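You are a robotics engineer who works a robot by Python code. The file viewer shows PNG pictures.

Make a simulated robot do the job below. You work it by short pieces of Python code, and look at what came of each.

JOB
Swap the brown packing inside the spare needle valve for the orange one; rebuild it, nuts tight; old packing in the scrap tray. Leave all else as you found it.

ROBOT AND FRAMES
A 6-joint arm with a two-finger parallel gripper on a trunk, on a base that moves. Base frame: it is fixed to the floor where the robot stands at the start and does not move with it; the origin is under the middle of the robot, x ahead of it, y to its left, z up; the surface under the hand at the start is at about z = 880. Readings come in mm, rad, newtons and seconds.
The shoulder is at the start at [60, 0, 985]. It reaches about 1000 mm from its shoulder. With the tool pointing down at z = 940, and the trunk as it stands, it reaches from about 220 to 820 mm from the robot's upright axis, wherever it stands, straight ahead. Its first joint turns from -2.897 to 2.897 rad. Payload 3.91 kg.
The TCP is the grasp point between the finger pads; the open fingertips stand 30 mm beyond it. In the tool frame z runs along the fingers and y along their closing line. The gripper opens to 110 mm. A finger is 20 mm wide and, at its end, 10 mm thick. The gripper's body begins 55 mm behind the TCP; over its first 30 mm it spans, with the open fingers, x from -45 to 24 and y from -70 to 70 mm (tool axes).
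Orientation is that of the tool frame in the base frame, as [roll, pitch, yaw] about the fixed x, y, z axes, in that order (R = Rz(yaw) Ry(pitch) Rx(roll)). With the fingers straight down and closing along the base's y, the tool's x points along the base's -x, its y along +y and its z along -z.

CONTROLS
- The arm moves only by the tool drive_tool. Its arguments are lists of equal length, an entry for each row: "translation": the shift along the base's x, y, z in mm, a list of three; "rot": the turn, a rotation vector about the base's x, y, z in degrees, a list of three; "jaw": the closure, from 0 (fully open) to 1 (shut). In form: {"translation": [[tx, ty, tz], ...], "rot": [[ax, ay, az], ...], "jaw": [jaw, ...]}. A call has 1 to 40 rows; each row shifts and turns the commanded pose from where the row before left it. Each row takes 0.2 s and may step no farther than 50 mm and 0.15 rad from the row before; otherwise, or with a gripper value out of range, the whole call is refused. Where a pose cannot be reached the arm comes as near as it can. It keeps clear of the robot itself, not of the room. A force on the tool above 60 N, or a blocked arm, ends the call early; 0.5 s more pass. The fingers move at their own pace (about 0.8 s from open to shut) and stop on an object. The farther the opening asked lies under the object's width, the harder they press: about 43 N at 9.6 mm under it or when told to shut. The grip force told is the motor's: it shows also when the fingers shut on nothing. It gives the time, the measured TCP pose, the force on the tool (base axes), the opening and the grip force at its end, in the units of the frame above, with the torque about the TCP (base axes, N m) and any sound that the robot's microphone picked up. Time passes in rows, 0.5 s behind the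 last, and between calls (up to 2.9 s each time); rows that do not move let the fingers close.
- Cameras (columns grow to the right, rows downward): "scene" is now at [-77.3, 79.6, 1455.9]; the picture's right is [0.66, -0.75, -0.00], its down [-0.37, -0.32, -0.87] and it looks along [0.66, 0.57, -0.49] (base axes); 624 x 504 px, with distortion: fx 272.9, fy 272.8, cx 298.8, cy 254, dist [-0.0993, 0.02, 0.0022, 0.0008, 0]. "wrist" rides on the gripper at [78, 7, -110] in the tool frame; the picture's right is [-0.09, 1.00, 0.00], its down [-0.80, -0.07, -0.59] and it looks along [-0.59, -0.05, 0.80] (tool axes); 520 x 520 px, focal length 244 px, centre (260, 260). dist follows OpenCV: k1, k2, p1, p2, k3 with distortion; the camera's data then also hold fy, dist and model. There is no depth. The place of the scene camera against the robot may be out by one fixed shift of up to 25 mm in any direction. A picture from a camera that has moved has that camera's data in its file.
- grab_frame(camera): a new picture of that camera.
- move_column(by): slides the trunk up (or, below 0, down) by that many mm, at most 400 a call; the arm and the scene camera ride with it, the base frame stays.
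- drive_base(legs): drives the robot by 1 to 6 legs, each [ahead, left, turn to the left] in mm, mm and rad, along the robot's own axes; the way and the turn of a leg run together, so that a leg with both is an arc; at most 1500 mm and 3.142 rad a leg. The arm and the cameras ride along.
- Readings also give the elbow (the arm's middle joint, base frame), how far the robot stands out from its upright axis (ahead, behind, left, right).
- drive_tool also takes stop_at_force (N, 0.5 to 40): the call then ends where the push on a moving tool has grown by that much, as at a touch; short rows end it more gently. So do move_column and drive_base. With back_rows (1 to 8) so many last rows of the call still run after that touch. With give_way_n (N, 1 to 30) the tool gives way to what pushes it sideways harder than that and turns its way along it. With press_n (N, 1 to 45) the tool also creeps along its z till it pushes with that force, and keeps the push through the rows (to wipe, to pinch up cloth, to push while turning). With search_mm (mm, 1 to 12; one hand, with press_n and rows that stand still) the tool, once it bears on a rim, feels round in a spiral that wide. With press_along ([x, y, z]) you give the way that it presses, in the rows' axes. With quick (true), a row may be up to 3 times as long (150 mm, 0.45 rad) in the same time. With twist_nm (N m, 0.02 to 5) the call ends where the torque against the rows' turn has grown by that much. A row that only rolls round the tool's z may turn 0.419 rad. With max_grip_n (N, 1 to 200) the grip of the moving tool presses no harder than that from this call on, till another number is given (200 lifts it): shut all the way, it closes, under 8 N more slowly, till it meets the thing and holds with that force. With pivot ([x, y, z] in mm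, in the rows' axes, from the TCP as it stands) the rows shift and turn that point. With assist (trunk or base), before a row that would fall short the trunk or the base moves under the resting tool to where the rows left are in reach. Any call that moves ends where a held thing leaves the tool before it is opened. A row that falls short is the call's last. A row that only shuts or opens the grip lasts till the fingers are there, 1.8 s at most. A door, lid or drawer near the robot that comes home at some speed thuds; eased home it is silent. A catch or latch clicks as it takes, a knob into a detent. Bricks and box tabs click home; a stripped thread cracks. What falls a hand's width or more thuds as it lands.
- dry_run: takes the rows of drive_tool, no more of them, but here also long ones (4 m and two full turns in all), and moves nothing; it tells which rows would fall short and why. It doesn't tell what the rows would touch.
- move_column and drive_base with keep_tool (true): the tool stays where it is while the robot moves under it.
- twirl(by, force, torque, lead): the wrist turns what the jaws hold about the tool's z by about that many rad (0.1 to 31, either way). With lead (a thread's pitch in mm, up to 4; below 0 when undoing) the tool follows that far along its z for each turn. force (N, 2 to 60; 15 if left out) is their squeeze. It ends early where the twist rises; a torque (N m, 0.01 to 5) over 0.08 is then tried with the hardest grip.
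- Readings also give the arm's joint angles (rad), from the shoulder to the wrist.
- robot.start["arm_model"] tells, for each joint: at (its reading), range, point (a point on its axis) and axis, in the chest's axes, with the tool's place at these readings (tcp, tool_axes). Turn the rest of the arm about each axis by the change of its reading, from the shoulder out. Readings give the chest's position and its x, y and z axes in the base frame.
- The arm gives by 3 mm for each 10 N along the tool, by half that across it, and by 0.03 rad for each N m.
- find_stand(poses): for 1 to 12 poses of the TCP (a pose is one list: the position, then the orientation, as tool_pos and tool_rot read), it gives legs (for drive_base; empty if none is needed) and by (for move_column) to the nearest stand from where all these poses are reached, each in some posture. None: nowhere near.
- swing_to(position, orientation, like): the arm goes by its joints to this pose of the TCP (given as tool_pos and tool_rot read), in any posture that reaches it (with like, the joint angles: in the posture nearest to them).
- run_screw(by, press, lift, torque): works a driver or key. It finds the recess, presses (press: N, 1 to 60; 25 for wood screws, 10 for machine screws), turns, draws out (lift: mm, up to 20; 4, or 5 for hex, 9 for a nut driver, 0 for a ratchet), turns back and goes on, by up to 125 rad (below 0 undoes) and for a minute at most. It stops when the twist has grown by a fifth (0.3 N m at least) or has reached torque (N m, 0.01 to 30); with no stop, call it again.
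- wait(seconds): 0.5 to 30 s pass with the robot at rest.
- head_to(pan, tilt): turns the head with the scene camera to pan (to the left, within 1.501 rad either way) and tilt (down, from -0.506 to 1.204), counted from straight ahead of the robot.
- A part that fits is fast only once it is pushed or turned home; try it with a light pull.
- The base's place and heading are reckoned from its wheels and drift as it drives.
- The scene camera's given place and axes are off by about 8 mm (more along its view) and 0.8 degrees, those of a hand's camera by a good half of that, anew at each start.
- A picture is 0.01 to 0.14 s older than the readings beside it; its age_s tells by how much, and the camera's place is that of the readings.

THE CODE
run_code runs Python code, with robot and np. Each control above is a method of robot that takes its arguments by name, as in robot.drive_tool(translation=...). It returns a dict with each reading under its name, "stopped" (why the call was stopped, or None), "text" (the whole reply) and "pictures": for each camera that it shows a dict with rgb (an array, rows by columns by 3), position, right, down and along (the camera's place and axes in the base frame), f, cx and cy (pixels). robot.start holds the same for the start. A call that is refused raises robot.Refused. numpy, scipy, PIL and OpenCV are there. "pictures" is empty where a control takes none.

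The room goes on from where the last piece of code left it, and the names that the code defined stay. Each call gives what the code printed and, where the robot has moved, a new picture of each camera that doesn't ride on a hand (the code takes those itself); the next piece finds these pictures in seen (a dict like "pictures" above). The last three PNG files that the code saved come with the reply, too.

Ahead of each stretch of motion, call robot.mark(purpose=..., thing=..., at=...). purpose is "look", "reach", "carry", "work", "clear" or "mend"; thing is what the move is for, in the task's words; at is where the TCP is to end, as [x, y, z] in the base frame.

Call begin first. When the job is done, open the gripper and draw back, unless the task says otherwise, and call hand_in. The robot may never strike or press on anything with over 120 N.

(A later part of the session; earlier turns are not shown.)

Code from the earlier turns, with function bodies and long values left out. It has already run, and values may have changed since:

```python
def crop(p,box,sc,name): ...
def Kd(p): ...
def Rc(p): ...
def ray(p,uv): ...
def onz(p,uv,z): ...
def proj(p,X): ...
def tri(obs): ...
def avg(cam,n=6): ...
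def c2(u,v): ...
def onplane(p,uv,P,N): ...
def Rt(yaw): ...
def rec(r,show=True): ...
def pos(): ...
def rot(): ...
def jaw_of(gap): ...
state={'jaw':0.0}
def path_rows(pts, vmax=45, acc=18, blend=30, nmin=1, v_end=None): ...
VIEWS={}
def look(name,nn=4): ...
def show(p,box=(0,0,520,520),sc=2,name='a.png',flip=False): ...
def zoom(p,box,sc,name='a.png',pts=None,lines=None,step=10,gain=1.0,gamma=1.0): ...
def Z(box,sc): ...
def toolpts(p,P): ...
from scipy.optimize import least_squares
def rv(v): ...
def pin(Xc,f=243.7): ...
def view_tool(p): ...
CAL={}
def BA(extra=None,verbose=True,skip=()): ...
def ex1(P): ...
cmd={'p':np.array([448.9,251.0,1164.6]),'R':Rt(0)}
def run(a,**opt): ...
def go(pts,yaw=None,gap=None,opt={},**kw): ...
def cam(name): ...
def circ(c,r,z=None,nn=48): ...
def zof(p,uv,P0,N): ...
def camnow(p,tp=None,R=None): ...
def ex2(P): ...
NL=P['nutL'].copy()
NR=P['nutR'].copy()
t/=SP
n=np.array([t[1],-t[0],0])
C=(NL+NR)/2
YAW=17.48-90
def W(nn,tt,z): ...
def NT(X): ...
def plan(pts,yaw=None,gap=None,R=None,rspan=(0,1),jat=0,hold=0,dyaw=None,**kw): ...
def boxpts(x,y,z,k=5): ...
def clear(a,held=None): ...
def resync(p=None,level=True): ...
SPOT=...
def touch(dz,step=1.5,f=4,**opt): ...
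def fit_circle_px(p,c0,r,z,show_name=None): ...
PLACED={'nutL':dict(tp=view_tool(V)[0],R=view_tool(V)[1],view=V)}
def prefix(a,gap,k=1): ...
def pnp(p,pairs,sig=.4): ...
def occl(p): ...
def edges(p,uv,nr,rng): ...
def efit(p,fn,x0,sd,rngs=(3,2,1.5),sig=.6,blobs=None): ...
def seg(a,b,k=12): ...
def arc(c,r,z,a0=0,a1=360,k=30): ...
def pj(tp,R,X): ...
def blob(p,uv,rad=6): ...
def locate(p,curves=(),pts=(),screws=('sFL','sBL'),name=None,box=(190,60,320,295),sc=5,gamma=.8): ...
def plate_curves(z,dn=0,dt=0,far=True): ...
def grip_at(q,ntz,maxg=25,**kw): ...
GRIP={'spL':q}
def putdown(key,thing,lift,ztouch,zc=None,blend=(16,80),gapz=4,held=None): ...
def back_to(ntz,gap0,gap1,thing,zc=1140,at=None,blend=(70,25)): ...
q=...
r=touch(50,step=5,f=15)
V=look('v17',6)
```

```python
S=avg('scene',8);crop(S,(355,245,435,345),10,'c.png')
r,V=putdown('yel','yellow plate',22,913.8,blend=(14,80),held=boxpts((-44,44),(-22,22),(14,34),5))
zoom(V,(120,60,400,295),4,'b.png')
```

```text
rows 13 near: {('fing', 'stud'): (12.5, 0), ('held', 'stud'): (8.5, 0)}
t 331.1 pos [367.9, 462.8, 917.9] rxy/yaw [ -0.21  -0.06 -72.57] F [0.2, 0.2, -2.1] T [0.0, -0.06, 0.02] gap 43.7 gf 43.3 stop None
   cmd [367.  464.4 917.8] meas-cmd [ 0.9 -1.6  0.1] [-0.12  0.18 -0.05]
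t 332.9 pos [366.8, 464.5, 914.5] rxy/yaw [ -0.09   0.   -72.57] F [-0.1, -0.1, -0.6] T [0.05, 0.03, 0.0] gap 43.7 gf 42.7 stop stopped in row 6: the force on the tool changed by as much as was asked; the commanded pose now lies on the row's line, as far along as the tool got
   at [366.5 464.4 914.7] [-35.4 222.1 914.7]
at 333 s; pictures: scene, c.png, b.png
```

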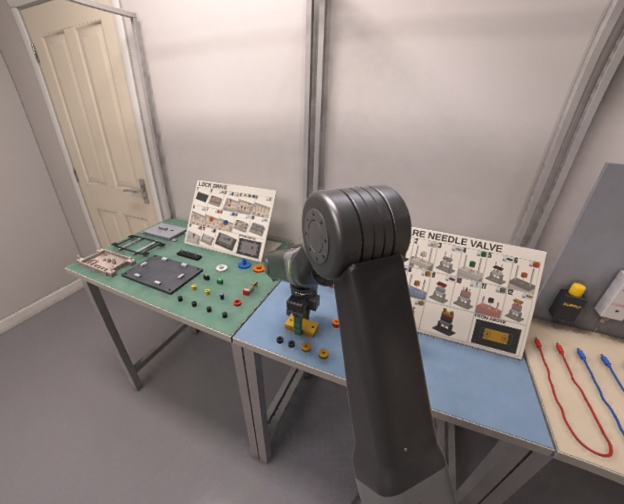

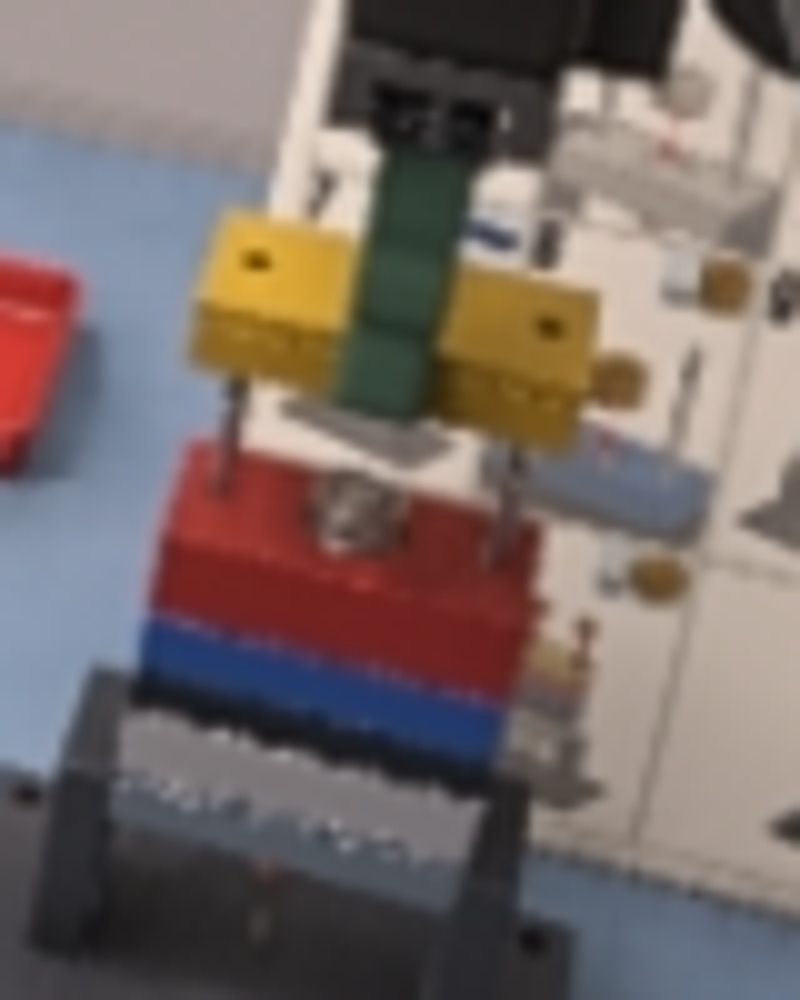

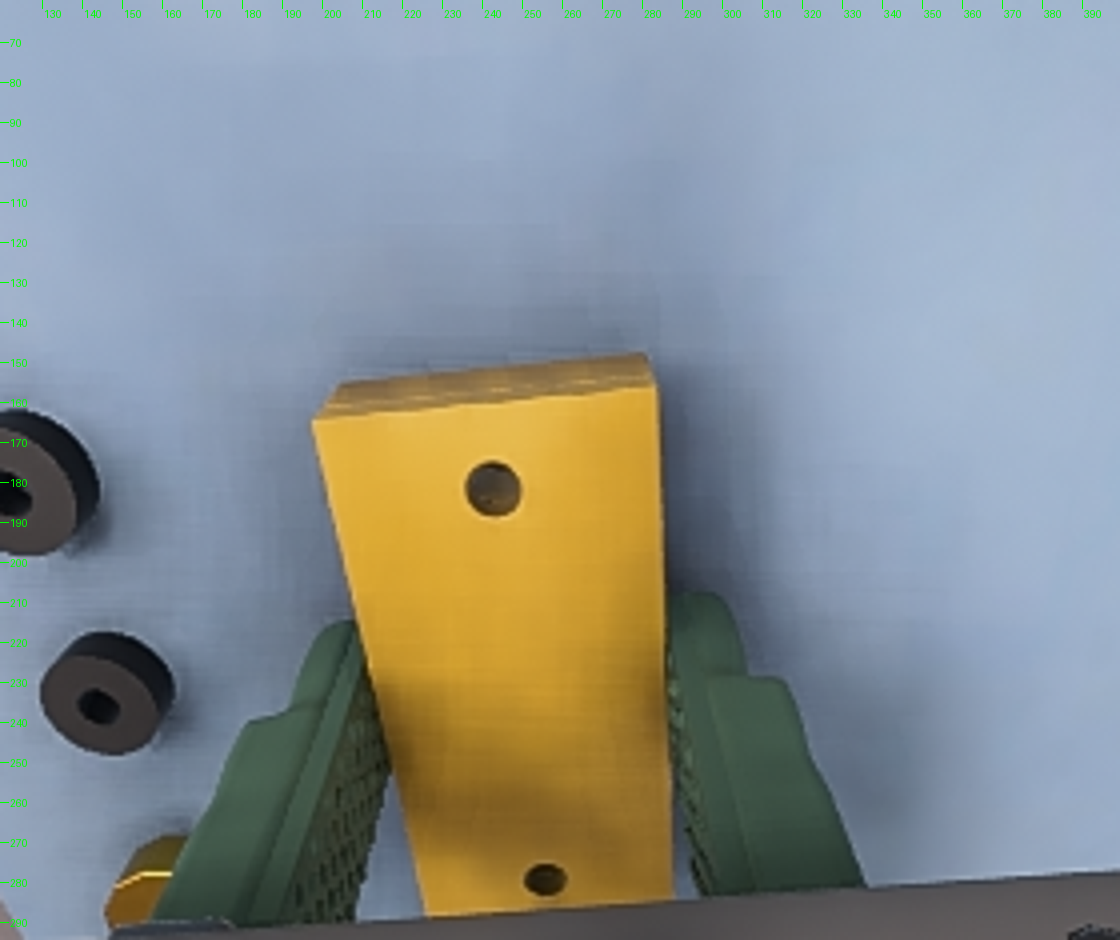

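```python
r=back_to((0,0,1098),54,32,'steel ring on the needle',at=(0,0,1075))
V=look('v18',8)
q=locate(V,plate_curves(1042.8)+[arc(NL,2,1086,k=10)],name='a.png',box=(180,50,330,295))
zoom(V,(215,175,295,250),14,'b.png',step=5)
```

```text
rows 14 near: {('fing', 'stac'): (4.0, 13), ('fing', 'stud'): (2.0, 13)}
t 336.3 pos [467.4, 261.9, 1095.3] rxy/yaw [ -0.21   0.   -72.46] F [-0.4, 0.4, -0.1] T [-0.01, 0.0, 0.0] gap 31.9 gf 0.0 stop None
   cmd [ 467.   263.2 1098. ] meas-cmd [ 0.4 -1.3 -2.7] [-0.06  0.2   0.06]
tool n,t,z [  -1.02   -1.16 1094.34] corr [-1.3  0.3 -1.2] [ 0.06  0.01 -0.01] edges 48 62 0.25 pts [ 0.1 -0.1 -0.   0. ] tilt [-0.01  0.16  0.02]
at 336 s; pictures: scene, a.png, b.png
```

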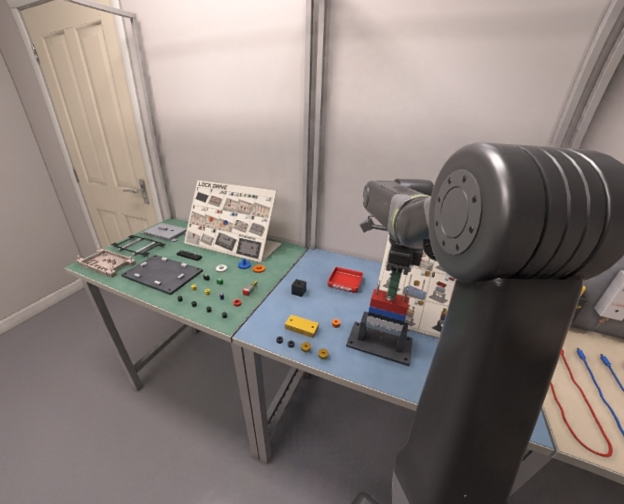

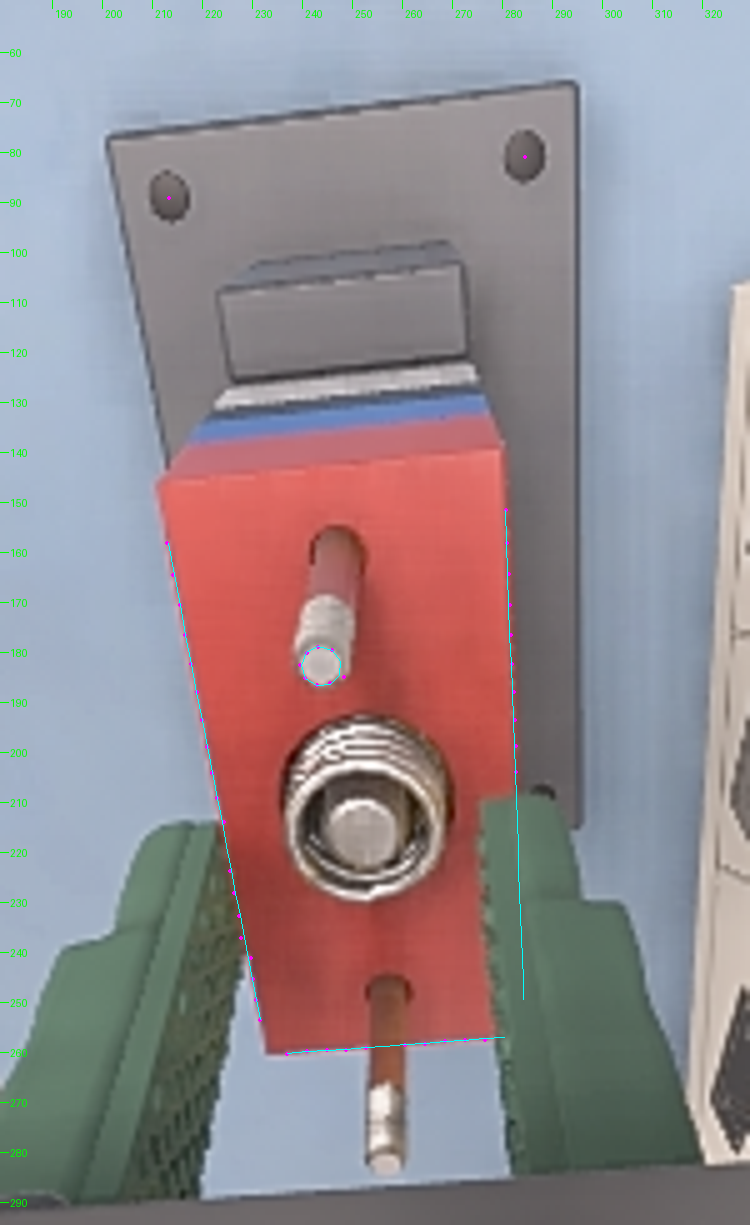

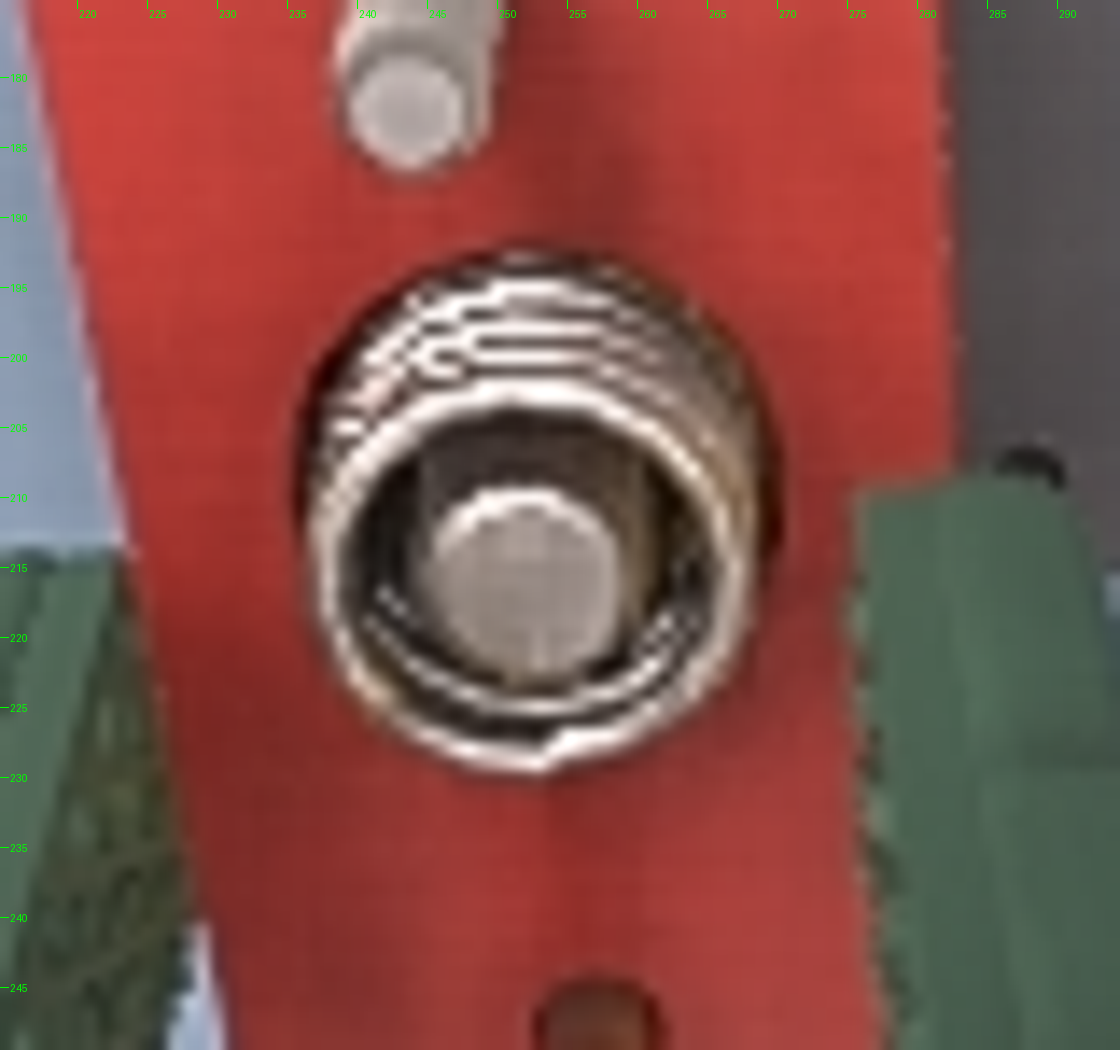

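```python
zq=Z((215,175),14)
def axis_fit(q,near,far,left=None,right=None,t0=0):
    # circle on the valve's axis: radius and height from its near and far edge
    def res(x): return np.r_[(pj(q['tp'],q['tR'],np.array([W(0,t0+x[0],x[1]),W(0,t0-x[0],x[1])]))[:,1]-[near,far])]
    x=least_squares(res,[10,1050]).x
    out=f'r {x[0]:.1f} z {x[1]:.1f}'
    if left is not None:
        a,b=NT(onz(q,left,x[1])),NT(onz(q,right,x[1]));out+=f' width {b[0]-a[0]:.1f} mid n {(a[0]+b[0])/2:.1f}'
    return out
print('spring',axis_fit(q,zq(0,378)[1],zq(0,773)[1],zq(313,575),zq(757,570)))
print('needle top',axis_fit(q,zq(0,490)[1],zq(0,678)[1],zq(430,580),zq(622,580)))
print('bore',NT(onz(q,zq(293,480),1042.8)),NT(onz(q,zq(783,490),1042.8)),NT(onz(q,zq(530,245),1042.8)))
print('needle w',NT(onz(q,zq(415,500),1050)),NT(onz(q,zq(655,500),1050)))
print('spring inner',NT(onz(q,zq(340,575),1056)),NT(onz(q,zq(727,570),1056)))
```

```text
spring r 10.7 z 1054.3 width 21.8 mid n 0.2
needle top r 5.1 z 1054.6 width 9.4 mid n -0.3
bore [ -12.595    1.411 1042.8  ] [  12.704   -1.464 1042.8  ] [   1.022   12.763 1042.8  ]
needle w [  -5.645    2.95  1050.   ] [   6.267    1.86  1050.   ]
spring inner [  -9.125    2.072 1056.   ] [   9.635    0.621 1056.   ]
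at 336 s; pictures: none, as the robot has not moved
```

```python
r=grip_at(q,(0,0,1074.8),maxg=14)
V=look('spring_grip',6)
q=locate(V,[arc(NL,2,1086,k=10)]+plate_curves(1042.8),name='a.png',box=(180,50,330,295));GRIP['spring']=q
assert 18<r['finger_gap']<24
SPOT['spring']=SPOT['blk']
robot.mark(purpose='carry',thing='spring',at=W(*SPOT['spring'],920).tolist())
r=touch(35,step=5,f=8)
V=look('v19',8);q=locate(V,[arc(NL,2,1086,k=10)]+plate_curves(1042.8));zoom(V,(215,170,295,250),14,'b.png',step=5)
```

```text
t 338.6 pos [467.3, 264.9, 1077.2] rxy/yaw [ -0.09  -0.06 -72.57] F [-0.1, 0.2, 1.5] T [0.0, 0.02, 0.0] gap 22.2 gf 12.3 stop None
   cmd [ 467.6  264.6 1078.5] meas-cmd [-0.3  0.3 -1.3] [-0.08  0.07 -0.05]
tool n,t,z [  -0.98    1.24 1077.16] corr [-1.1 -0.1 -0.3] [ 0.05  0.02 -0.  ] edges 36 62 0.31 pts [-0.  -0.1 -0.   0. ] tilt [-0.05  0.02 -0.06]
t 340.3 pos [467.7, 263.9, 1112.9] rxy/yaw [ -0.09  -0.06 -72.57] F [0.3, -0.1, -0.9] T [0.02, -0.01, -0.05] gap 22.2 gf 12.4 stop None
tool n,t,z [  -0.34    1.12 1112.43] corr [-1.3  0.8 -0.4] [0.09 0.03 0.  ] edges 40 62 0.15 pts [ 0.1 -0.  -0.1 -0.1] tilt [-0.08  0.08 -0.05]
at 340 s; pictures: scene, a.png, b.png
```

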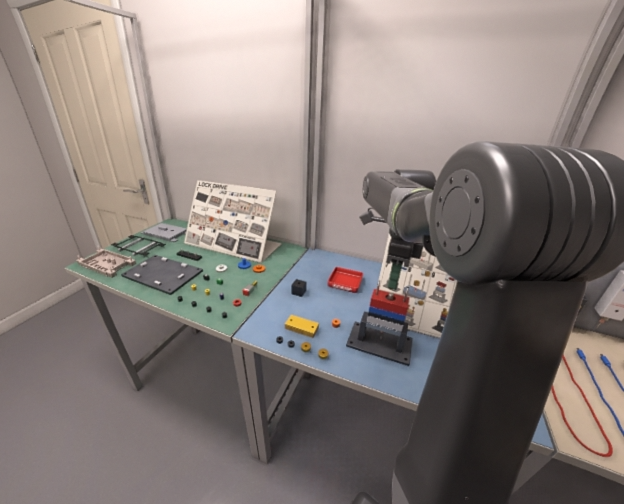

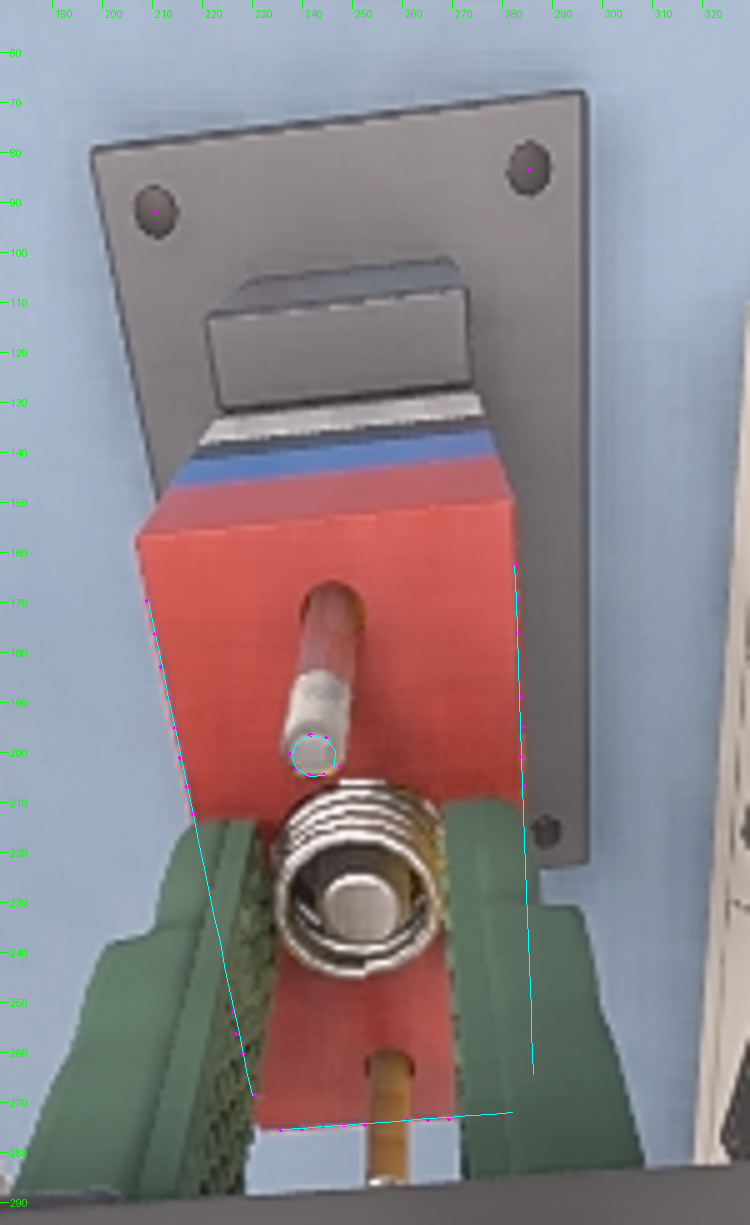

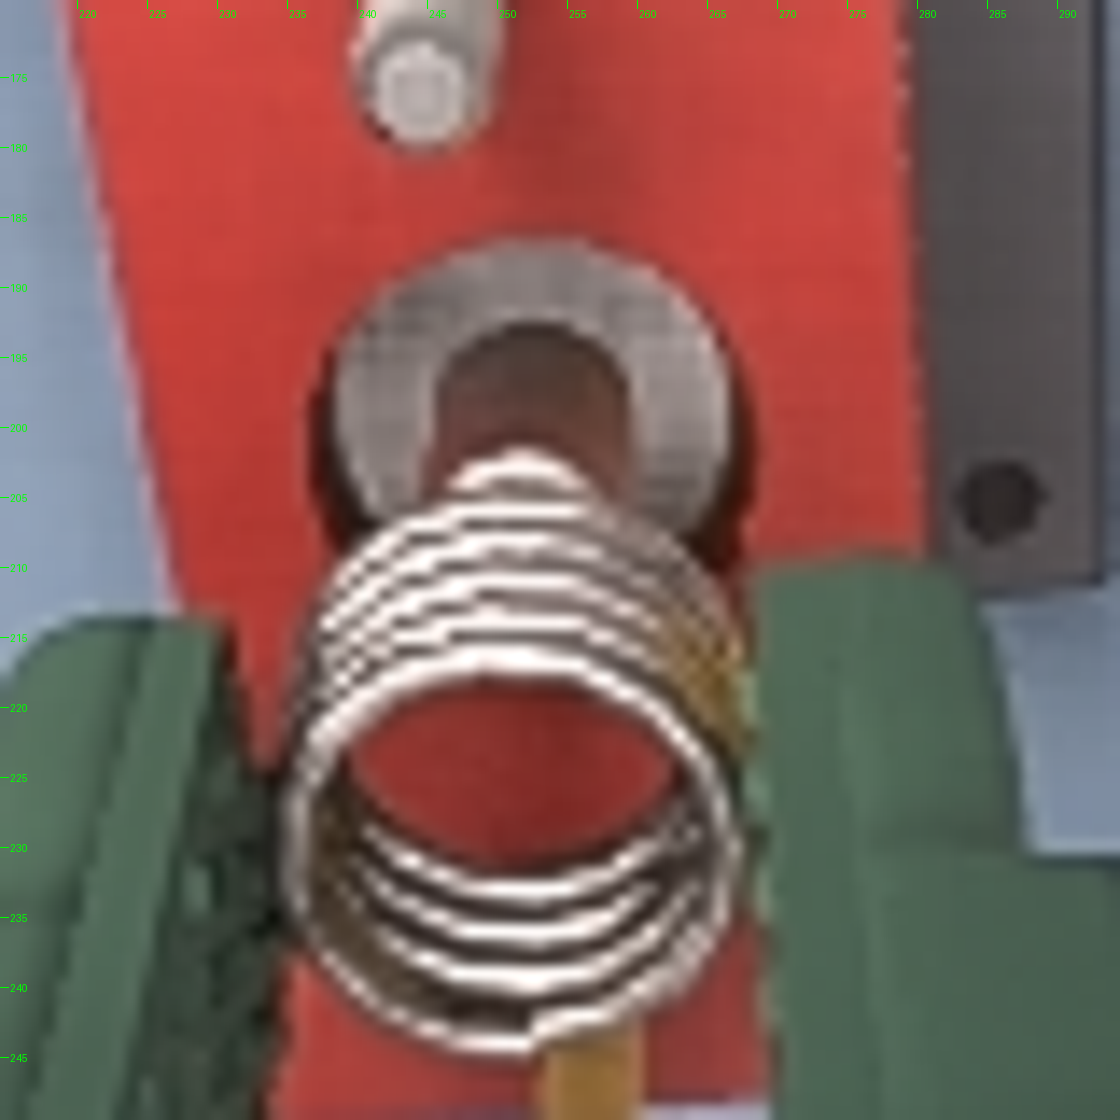

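```python
zq=Z((215,170),14)
print('spring bottom z',onplane(q,zq(520,500),W(0,11,0),t)[2],'top',onplane(q,zq(520,645),W(0,11,0),t)[2],'tcp',q['tp'][2])
print('needle head base z',onplane(q,zq(535,322),W(0,6,0),t)[2])
for zz in (1036,1038,1040): print(zz,NT(onz(q,zq(332,405),zz)).round(1),NT(onz(q,zq(730,400),zz)).round(1),NT(onz(q,zq(435,400),zz)).round(1),NT(onz(q,zq(632,400),zz)).round(1))
dzb=q['tp'][2]-onplane(q,zq(520,500),W(0,11,0),t)[2];print(dzb)
r,V=putdown('spring','spring',32,880.5+dzb,blend=(20,80),gapz=5,held=boxpts((-11,11),(-11,11),(20,42),3))
zoom(V,(170,150,340,295),6,'b.png')
```

```text
spring bottom z 1074.1934150267236 top 1089.769016603029 tcp 1112.434194088063
needle head base z 1037.8314421983605
1036 [ -11.9    1.5 1036. ] [  11.2   -0.4 1036. ] [  -5.9    1.2 1036. ] [   5.5    0.2 1036. ]
1038 [ -11.6    2.3 1038. ] [  11.2    0.4 1038. ] [  -5.7    2.  1038. ] [   5.6    1.  1038. ]
1040 [ -11.4    3.  1040. ] [  11.2    1.2 1040. ] [  -5.5    2.8 1040. ] [   5.7    1.8 1040. ]
38.24077906133925
rows 15 near: {('fing', 'stac'): (24.4, 0), ('fing', 'stud'): (0.0, 0), ('held', 'stac'): (12.4, 0), ('held', 'stud'): (0.0, 0)}
t 343.8 pos [278.6, 512.9, 923.2] rxy/yaw [ -0.09  -0.06 -72.57] F [0.0, 0.5, 0.3] T [0.04, 0.04, 0.01] gap 22.2 gf 12.5 stop None
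   cmd [278.  514.  923.7] meas-cmd [ 0.6 -1.1 -0.5] [-0.08  0.07 -0.05]
t 345.2 pos [278.0, 512.5, 921.0] rxy/yaw [ -0.09  -0.06 -72.57] F [0.2, -0.1, -0.6] T [0.0, -0.02, -0.07] gap 22.2 gf 12.2 stop stopped in row 5: the force on the tool changed by as much as was asked; the commanded pose now lies on the row's line, as far along as the tool got
   at [277.7 513.1 921.3] [-105.5  295.2  921.3]
at 345 s; pictures: scene, b.png
```

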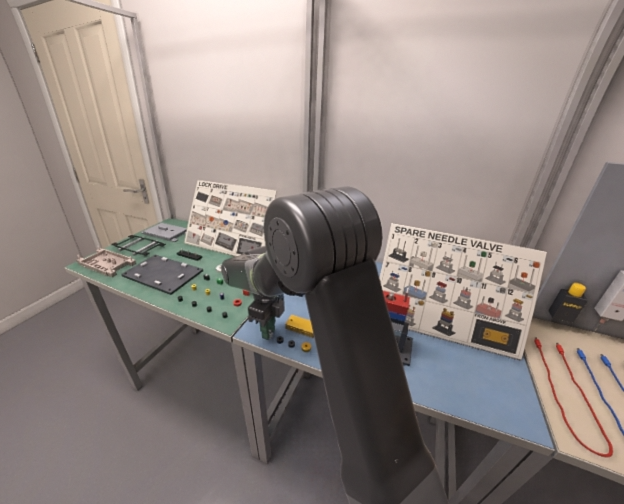

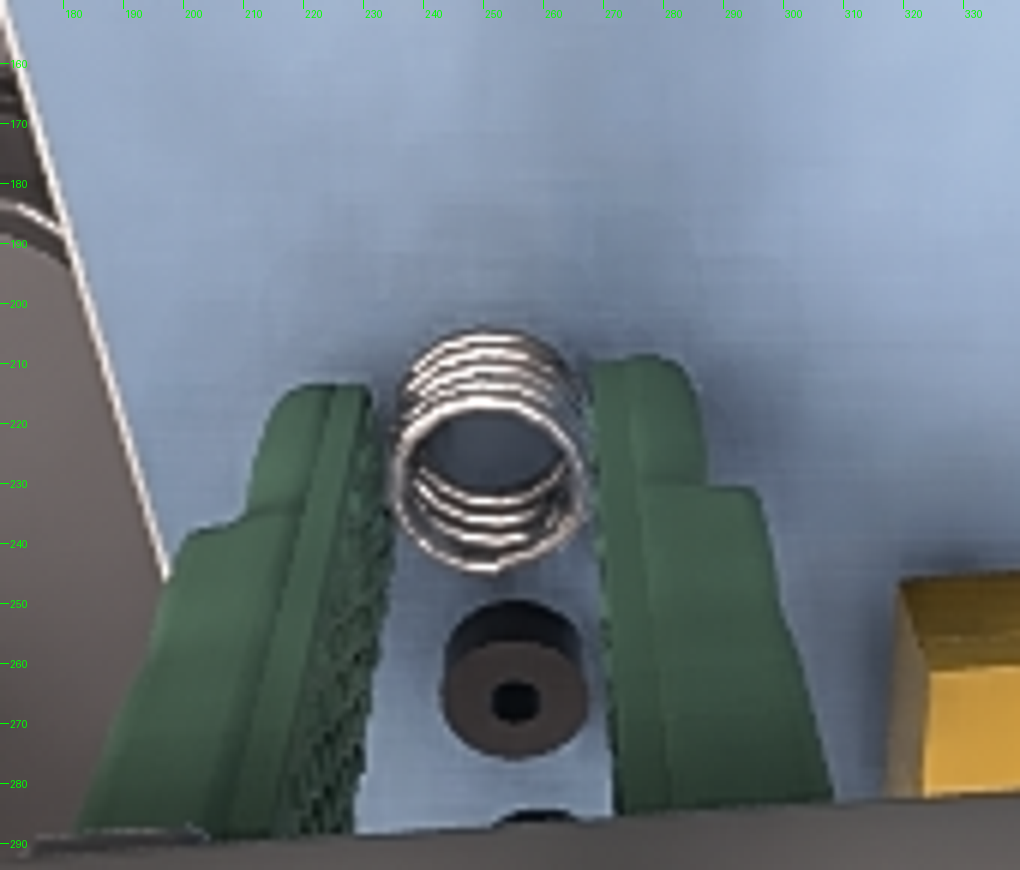

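```python
r=back_to((0,0,1090),32,23,'needle',at=(0,0,1074.5))
V=look('v20',8)
q=locate(V,plate_curves(1042.8)+[arc(NL,2,1086,k=10)],name='a.png',box=(180,50,330,295))
zoom(V,(215,180,295,255),14,'b.png',step=5)
```

```text
rows 16 near: {('fing', 'stac'): (0.0, 15), ('fing', 'stud'): (0.0, 14)}
t 349.3 pos [466.4, 262.4, 1087.4] rxy/yaw [ -0.09   0.11 -72.46] F [-0.1, -0.9, -0.3] T [0.0, 0.01, -0.02] gap 22.5 gf 0.2 stop None
   cmd [ 467.   263.2 1090. ] meas-cmd [-0.6 -0.8 -2.6] [0.08 0.12 0.06]
tool n,t,z [  -1.39   -0.69 1087.3 ] corr [-0.2  0.6 -0. ] [ 0.13  0.   -0.04] edges 40 62 0.31 pts [ 0.1 -0.1 -0.  -0. ] tilt [0.22 0.16 0.05]
at 349 s; pictures: scene, a.png, b.png
```

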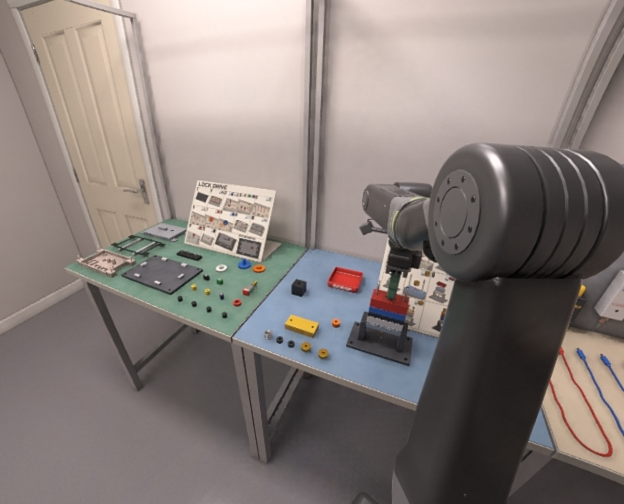

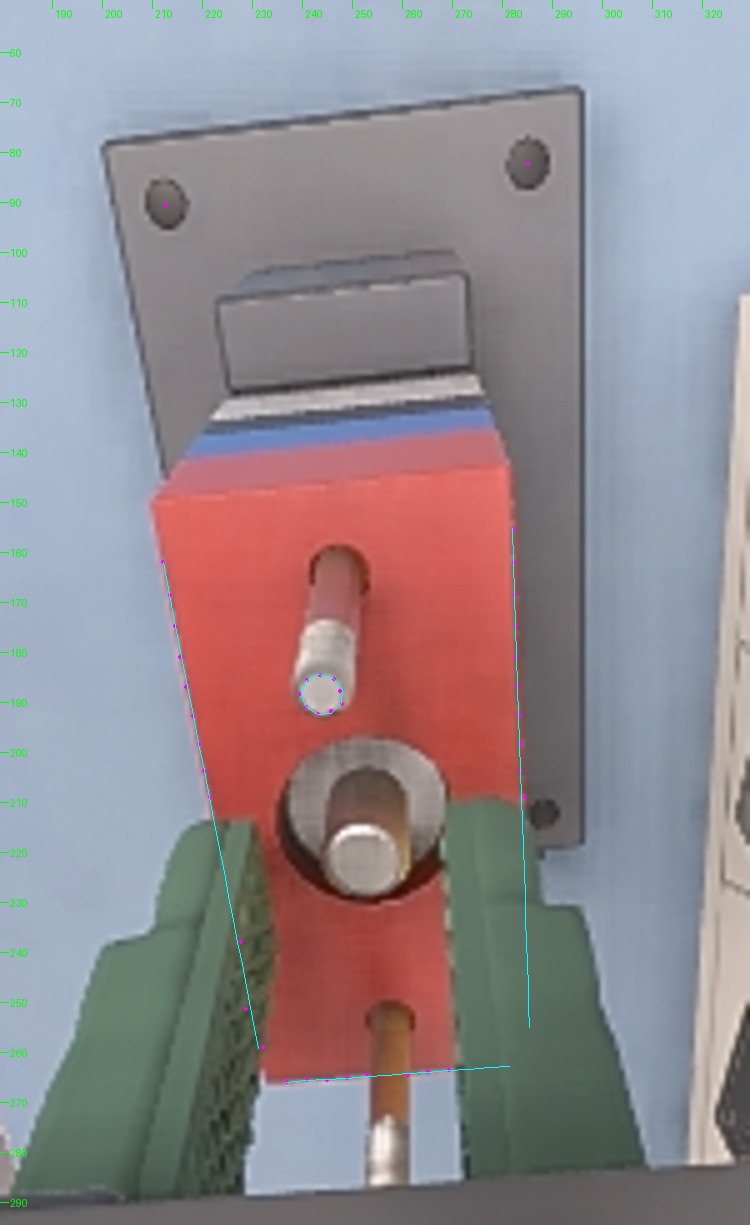

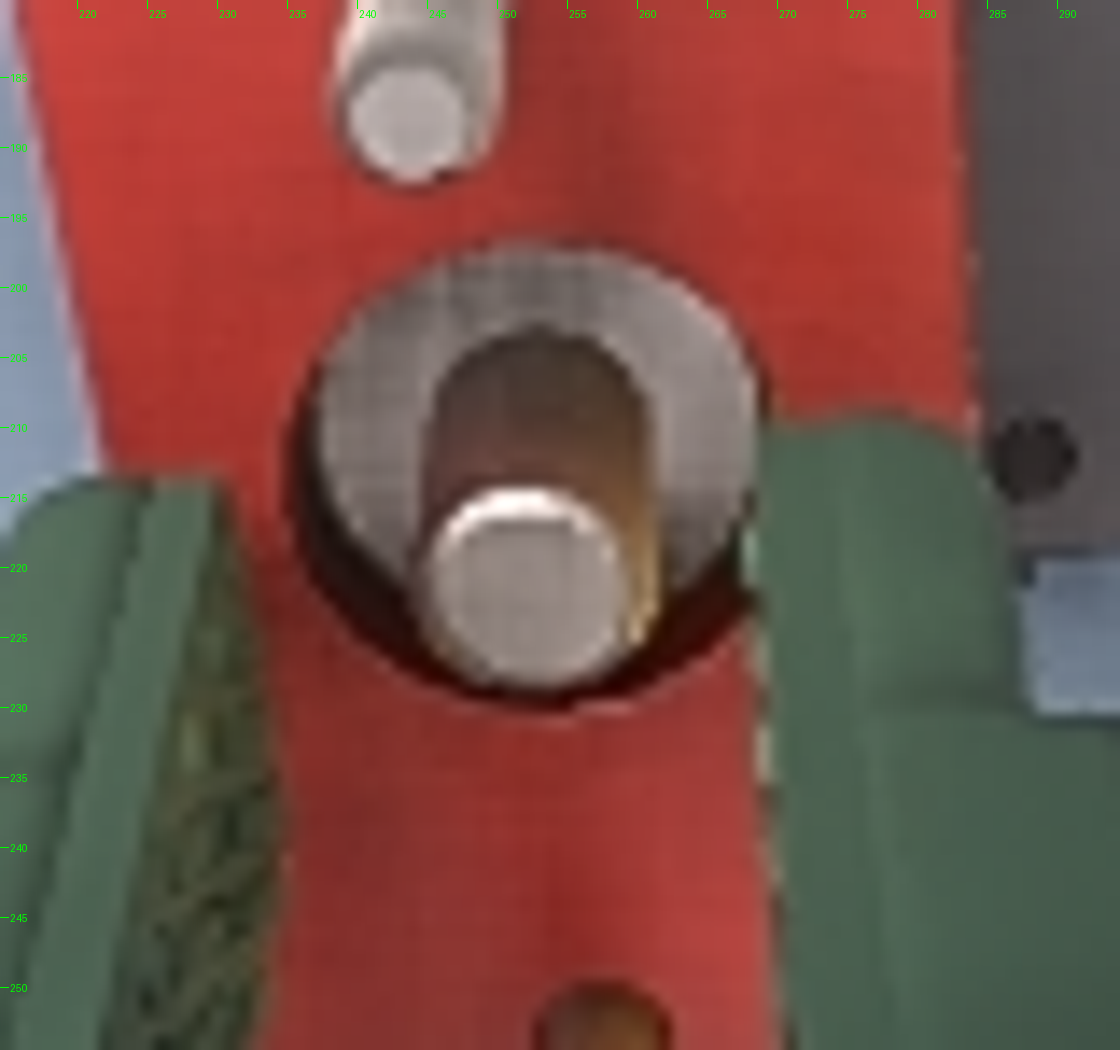

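```python
d=W(0,0,1074.3)-q['tp'];d[2]-=0.8
r=go([cmd['p']+d],acc=8)
V=look('v21',6)
q=locate(V,plate_curves(1042.8)+[arc(NL,2,1086,k=10)],name='a.png',box=(180,50,330,295))
```

```text
t 350.3 pos [467.8, 262.9, 1072.9] rxy/yaw [ -0.09   0.11 -72.51] F [0.8, -1.0, 0.7] T [-0.01, -0.01, 0.01] gap 22.5 gf 0.0 stop None
   cmd [ 468.1  264.3 1076.2] meas-cmd [-0.3 -1.4 -3.3] [0.08 0.12 0.01]
tool n,t,z [   0.47   -0.05 1073.67] corr [-0.6  0.2 -0.2] [ 0.14  0.04 -0.01] edges 35 62 0.36 pts [-0.  -0.1 -0.  -0. ] tilt [0.21 0.1  0.01]
at 350 s; pictures: scene, a.png
```

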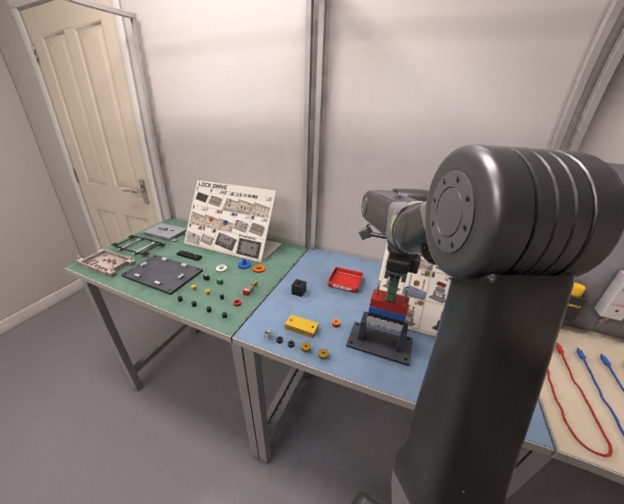

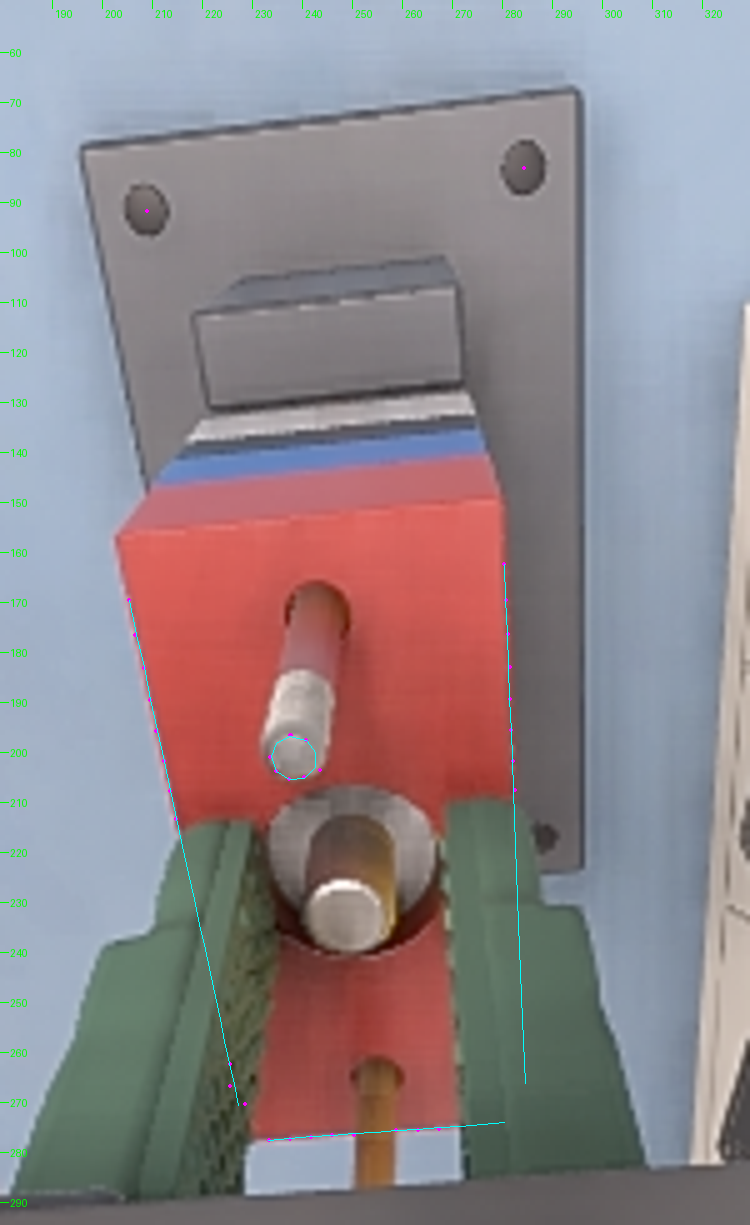

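```python
r=run(dict(translation=[(-0.5*n).tolist(),[0,0,0]],rot=[[0,0,0]]*2,jaw=[state['jaw'],1.0]),max_grip_n=200)
V=look('needle_grip',6)
q=locate(V,plate_curves(1042.8)+[arc(NL,2,1086,k=10)]);GRIP['needle']=q
assert 9<r['finger_gap']<13
robot.mark(purpose='carry',thing='needle',at=W(119,299,990).tolist())
r=touch(105,step=5,f=12)
V=look('v22',8);q=locate(V,plate_curves(1042.8)+[arc(NL,2,1086,k=10)]);zoom(V,(205,140,305,255),10,'b.png',step=5)
S=avg('scene',8);zoom(S,(355,225,435,335),10,'c.png')
```

```text
t 351.2 pos [467.4, 262.5, 1075.7] rxy/yaw [ -0.21   0.06 -72.51] F [0.6, -0.2, -0.1] T [-0.03, 0.02, -0.01] gap 10.5 gf 42.6 stop None
   cmd [ 467.7  264.1 1076.2] meas-cmd [-0.3 -1.6 -0.5] [-0.01  0.21  0.01]
tool n,t,z [  -0.43   -0.18 1074.63] corr [-0.3  0.8 -0.4] [0.12 0.02 0.  ] edges 36 62 0.27 pts [ 0.  -0.1 -0.1 -0. ] tilt [0.13 0.16 0.01]
t 355.9 pos [467.4, 264.9, 1180.4] rxy/yaw [ -0.21   0.06 -72.51] F [0.0, -0.4, -1.0] T [0.01, 0.03, 0.01] gap 10.5 gf 43.4 stop None
tool n,t,z [   0.31    1.14 1179.52] corr [-1.  -0.1 -0.6] [ 0.03  0.04 -0.01] edges 51 62 0.37 pts [ 0.  -0.1 -0.1  0. ] tilt [0.09 0.19 0.08]
at 356 s; pictures: scene, b.png, c.png
```

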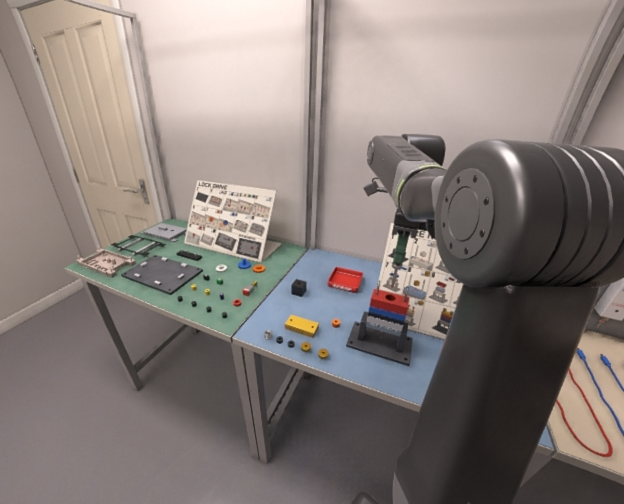

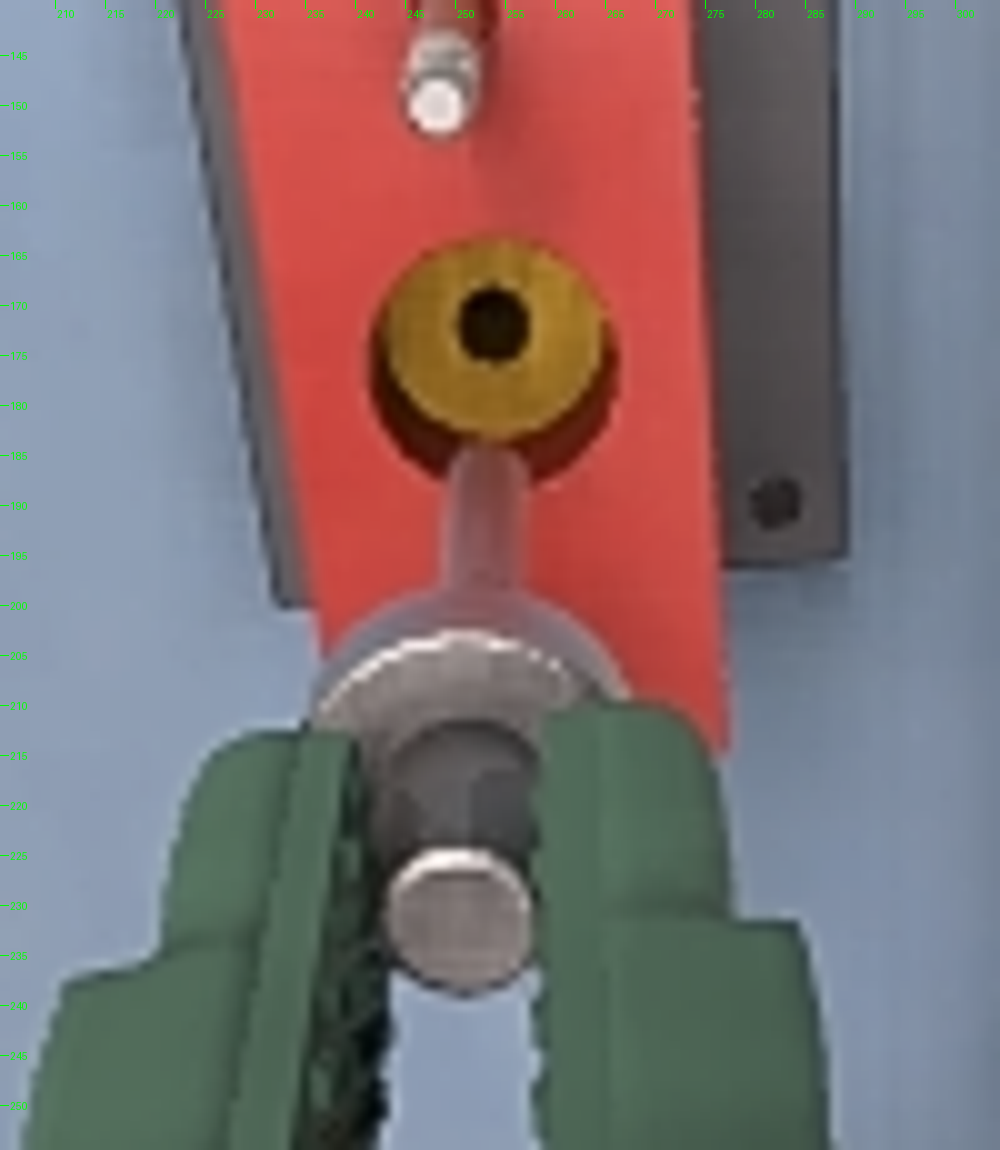

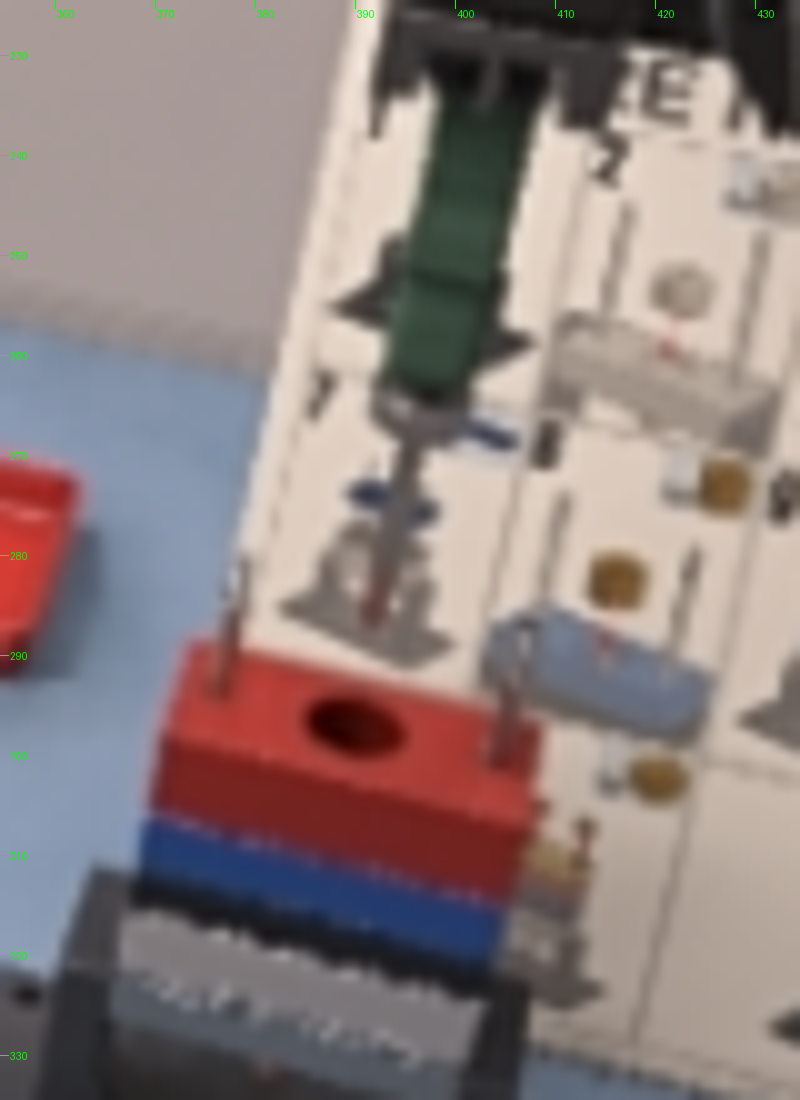

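```python
zq=Z((205,140),10);zsq=Z((355,225),10)
Sc=dict(CAL['scene'])
for nm,uv in dict(tip=(370,630),bore=(355,727),studL=(243,555),studR=(527,622),collar=(418,420)).items():
    print(nm,NT(onplane(Sc,zsq(*uv),C,n)).round(1))
for nm,uv in dict(redtop=(350,782),redbot=(340,855),bluebot=(325,920),blkbot=(315,955)).items():
    print(nm,NT(onplane(Sc,zsq(*uv),C-22*n,n)).round(1))
tq=NT(q['tp'])
print('shaft end (near side r=3.6)',NT(onplane(q,zq(485,442),W(0,tq[1]+.2+3.6,0),t)),'collar top',NT(onplane(q,zq(470,635),W(0,tq[1]+.2+11.5,0),t)),'collar bot',NT(onplane(q,zq(470,588),W(0,tq[1]+.2+11.5,0),t)))
print('shaft w',NT(onz(q,zq(442,500),1092)),NT(onz(q,zq(529,500),1092)))
print('brass',NT(onplane(q,zq(494,324),C,t)))
zb_=onplane(q,zq(494,324),C,t)[2]
print(NT(onz(q,zq(458,324),zb_)),NT(onz(q,zq(531,324),zb_)),NT(onz(q,zq(386,340),zb_)),NT(onz(q,zq(603,340),zb_)))
c1_=cam('v1');zoom(VIEWS['v1'],(450,125,520,190),14,'a.png',gamma=.6,step=5)
```

```text
tip [  -0.    -0.1 1072.8]
bore [   0.    -1.7 1043.4]
studL [   0.    32.9 1085.8]
studR [  -0.   -35.  1085.5]
collar [   0.    -0.6 1133.5]
redtop [ -22.    -3.4 1043. ]
redbot [ -22.    -5.  1020.4]
bluebot [-22.   -5.  999.1]
blkbot [-22.   -4.6 987.1]
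shaft end (near side r=3.6) [   0.633    4.937 1079.876] collar top [   1.843   12.837 1141.651] collar bot [   1.623   12.837 1133.519]
shaft w [  -2.804    4.391 1092.   ] [   4.501    3.732 1092.   ]
brass [  -0.083   -0.    1027.246]
[  -3.913    0.345 1027.246] [   3.853   -0.355 1027.246] [ -11.791   -0.63  1027.246] [  11.383   -2.72  1027.246]
at 356 s; pictures: a.png
```

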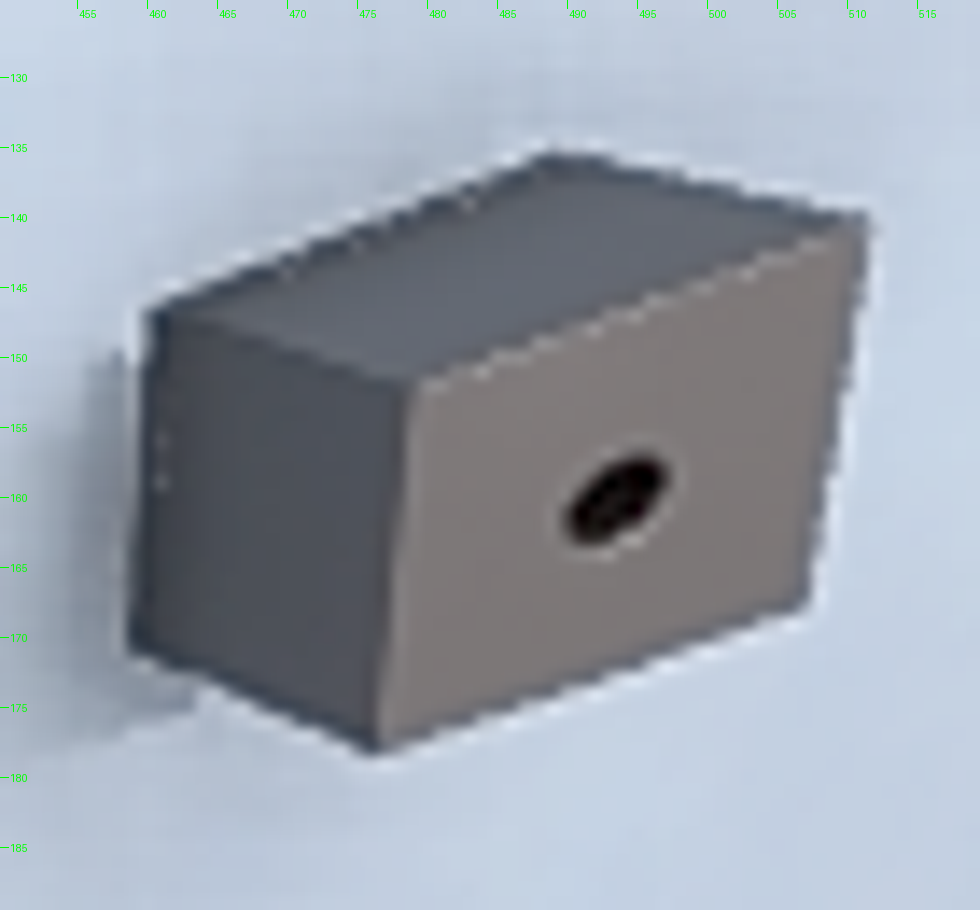

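```python
NEED=np.vstack([boxpts((-3.6,3.6),(-3.6,3.6),(46,108),3),boxpts((-12,12),(-12,12),(38,46),3)])
a=plan([W(5,5,1208),W(119,299,1190),W(119,299,1046)],yaw=YAW,blend=[22,90]);clear(a,NEED)
print(robot.dry_run(**a)['text'])
r=run(a)
V=look('v23',8);q=camnow(V);print(NT(q['tp']))
zoom(V,(205,140,305,255),10,'b.png',step=5,gamma=.7)
S=avg('scene',8);zoom(S,(270,225,340,305),10,'c.png')
```

```text
rows 13 near: {('held', 'stac'): (14.0, 0), ('held', 'stud'): (0.0, 0), ('held', 'cube'): (13.0, 12)}
would fall short: row 8 (row 8: joint 5 at its end (1 is at the shoulder); short by 23.0 mm and 0.0 rad; another posture of the arm reaches the last pose; with assist the robot looks for a place from which the rows are in reach)
t 357.9 pos [487.4, 512.2, 1188.2] rxy/yaw [  0.26   0.17 -72.46] F [-0.2, 0.6, -1.5] T [0.0, -0.01, -0.01] gap 10.5 gf 43.0 stop None
   cmd [ 490.7  584.1 1046. ] meas-cmd [ -3.3 -71.9 142.2] [ 0.24 -0.2   0.06]
[  93.663  231.069 1188.147]
at 358 s; pictures: scene, b.png, c.png
```

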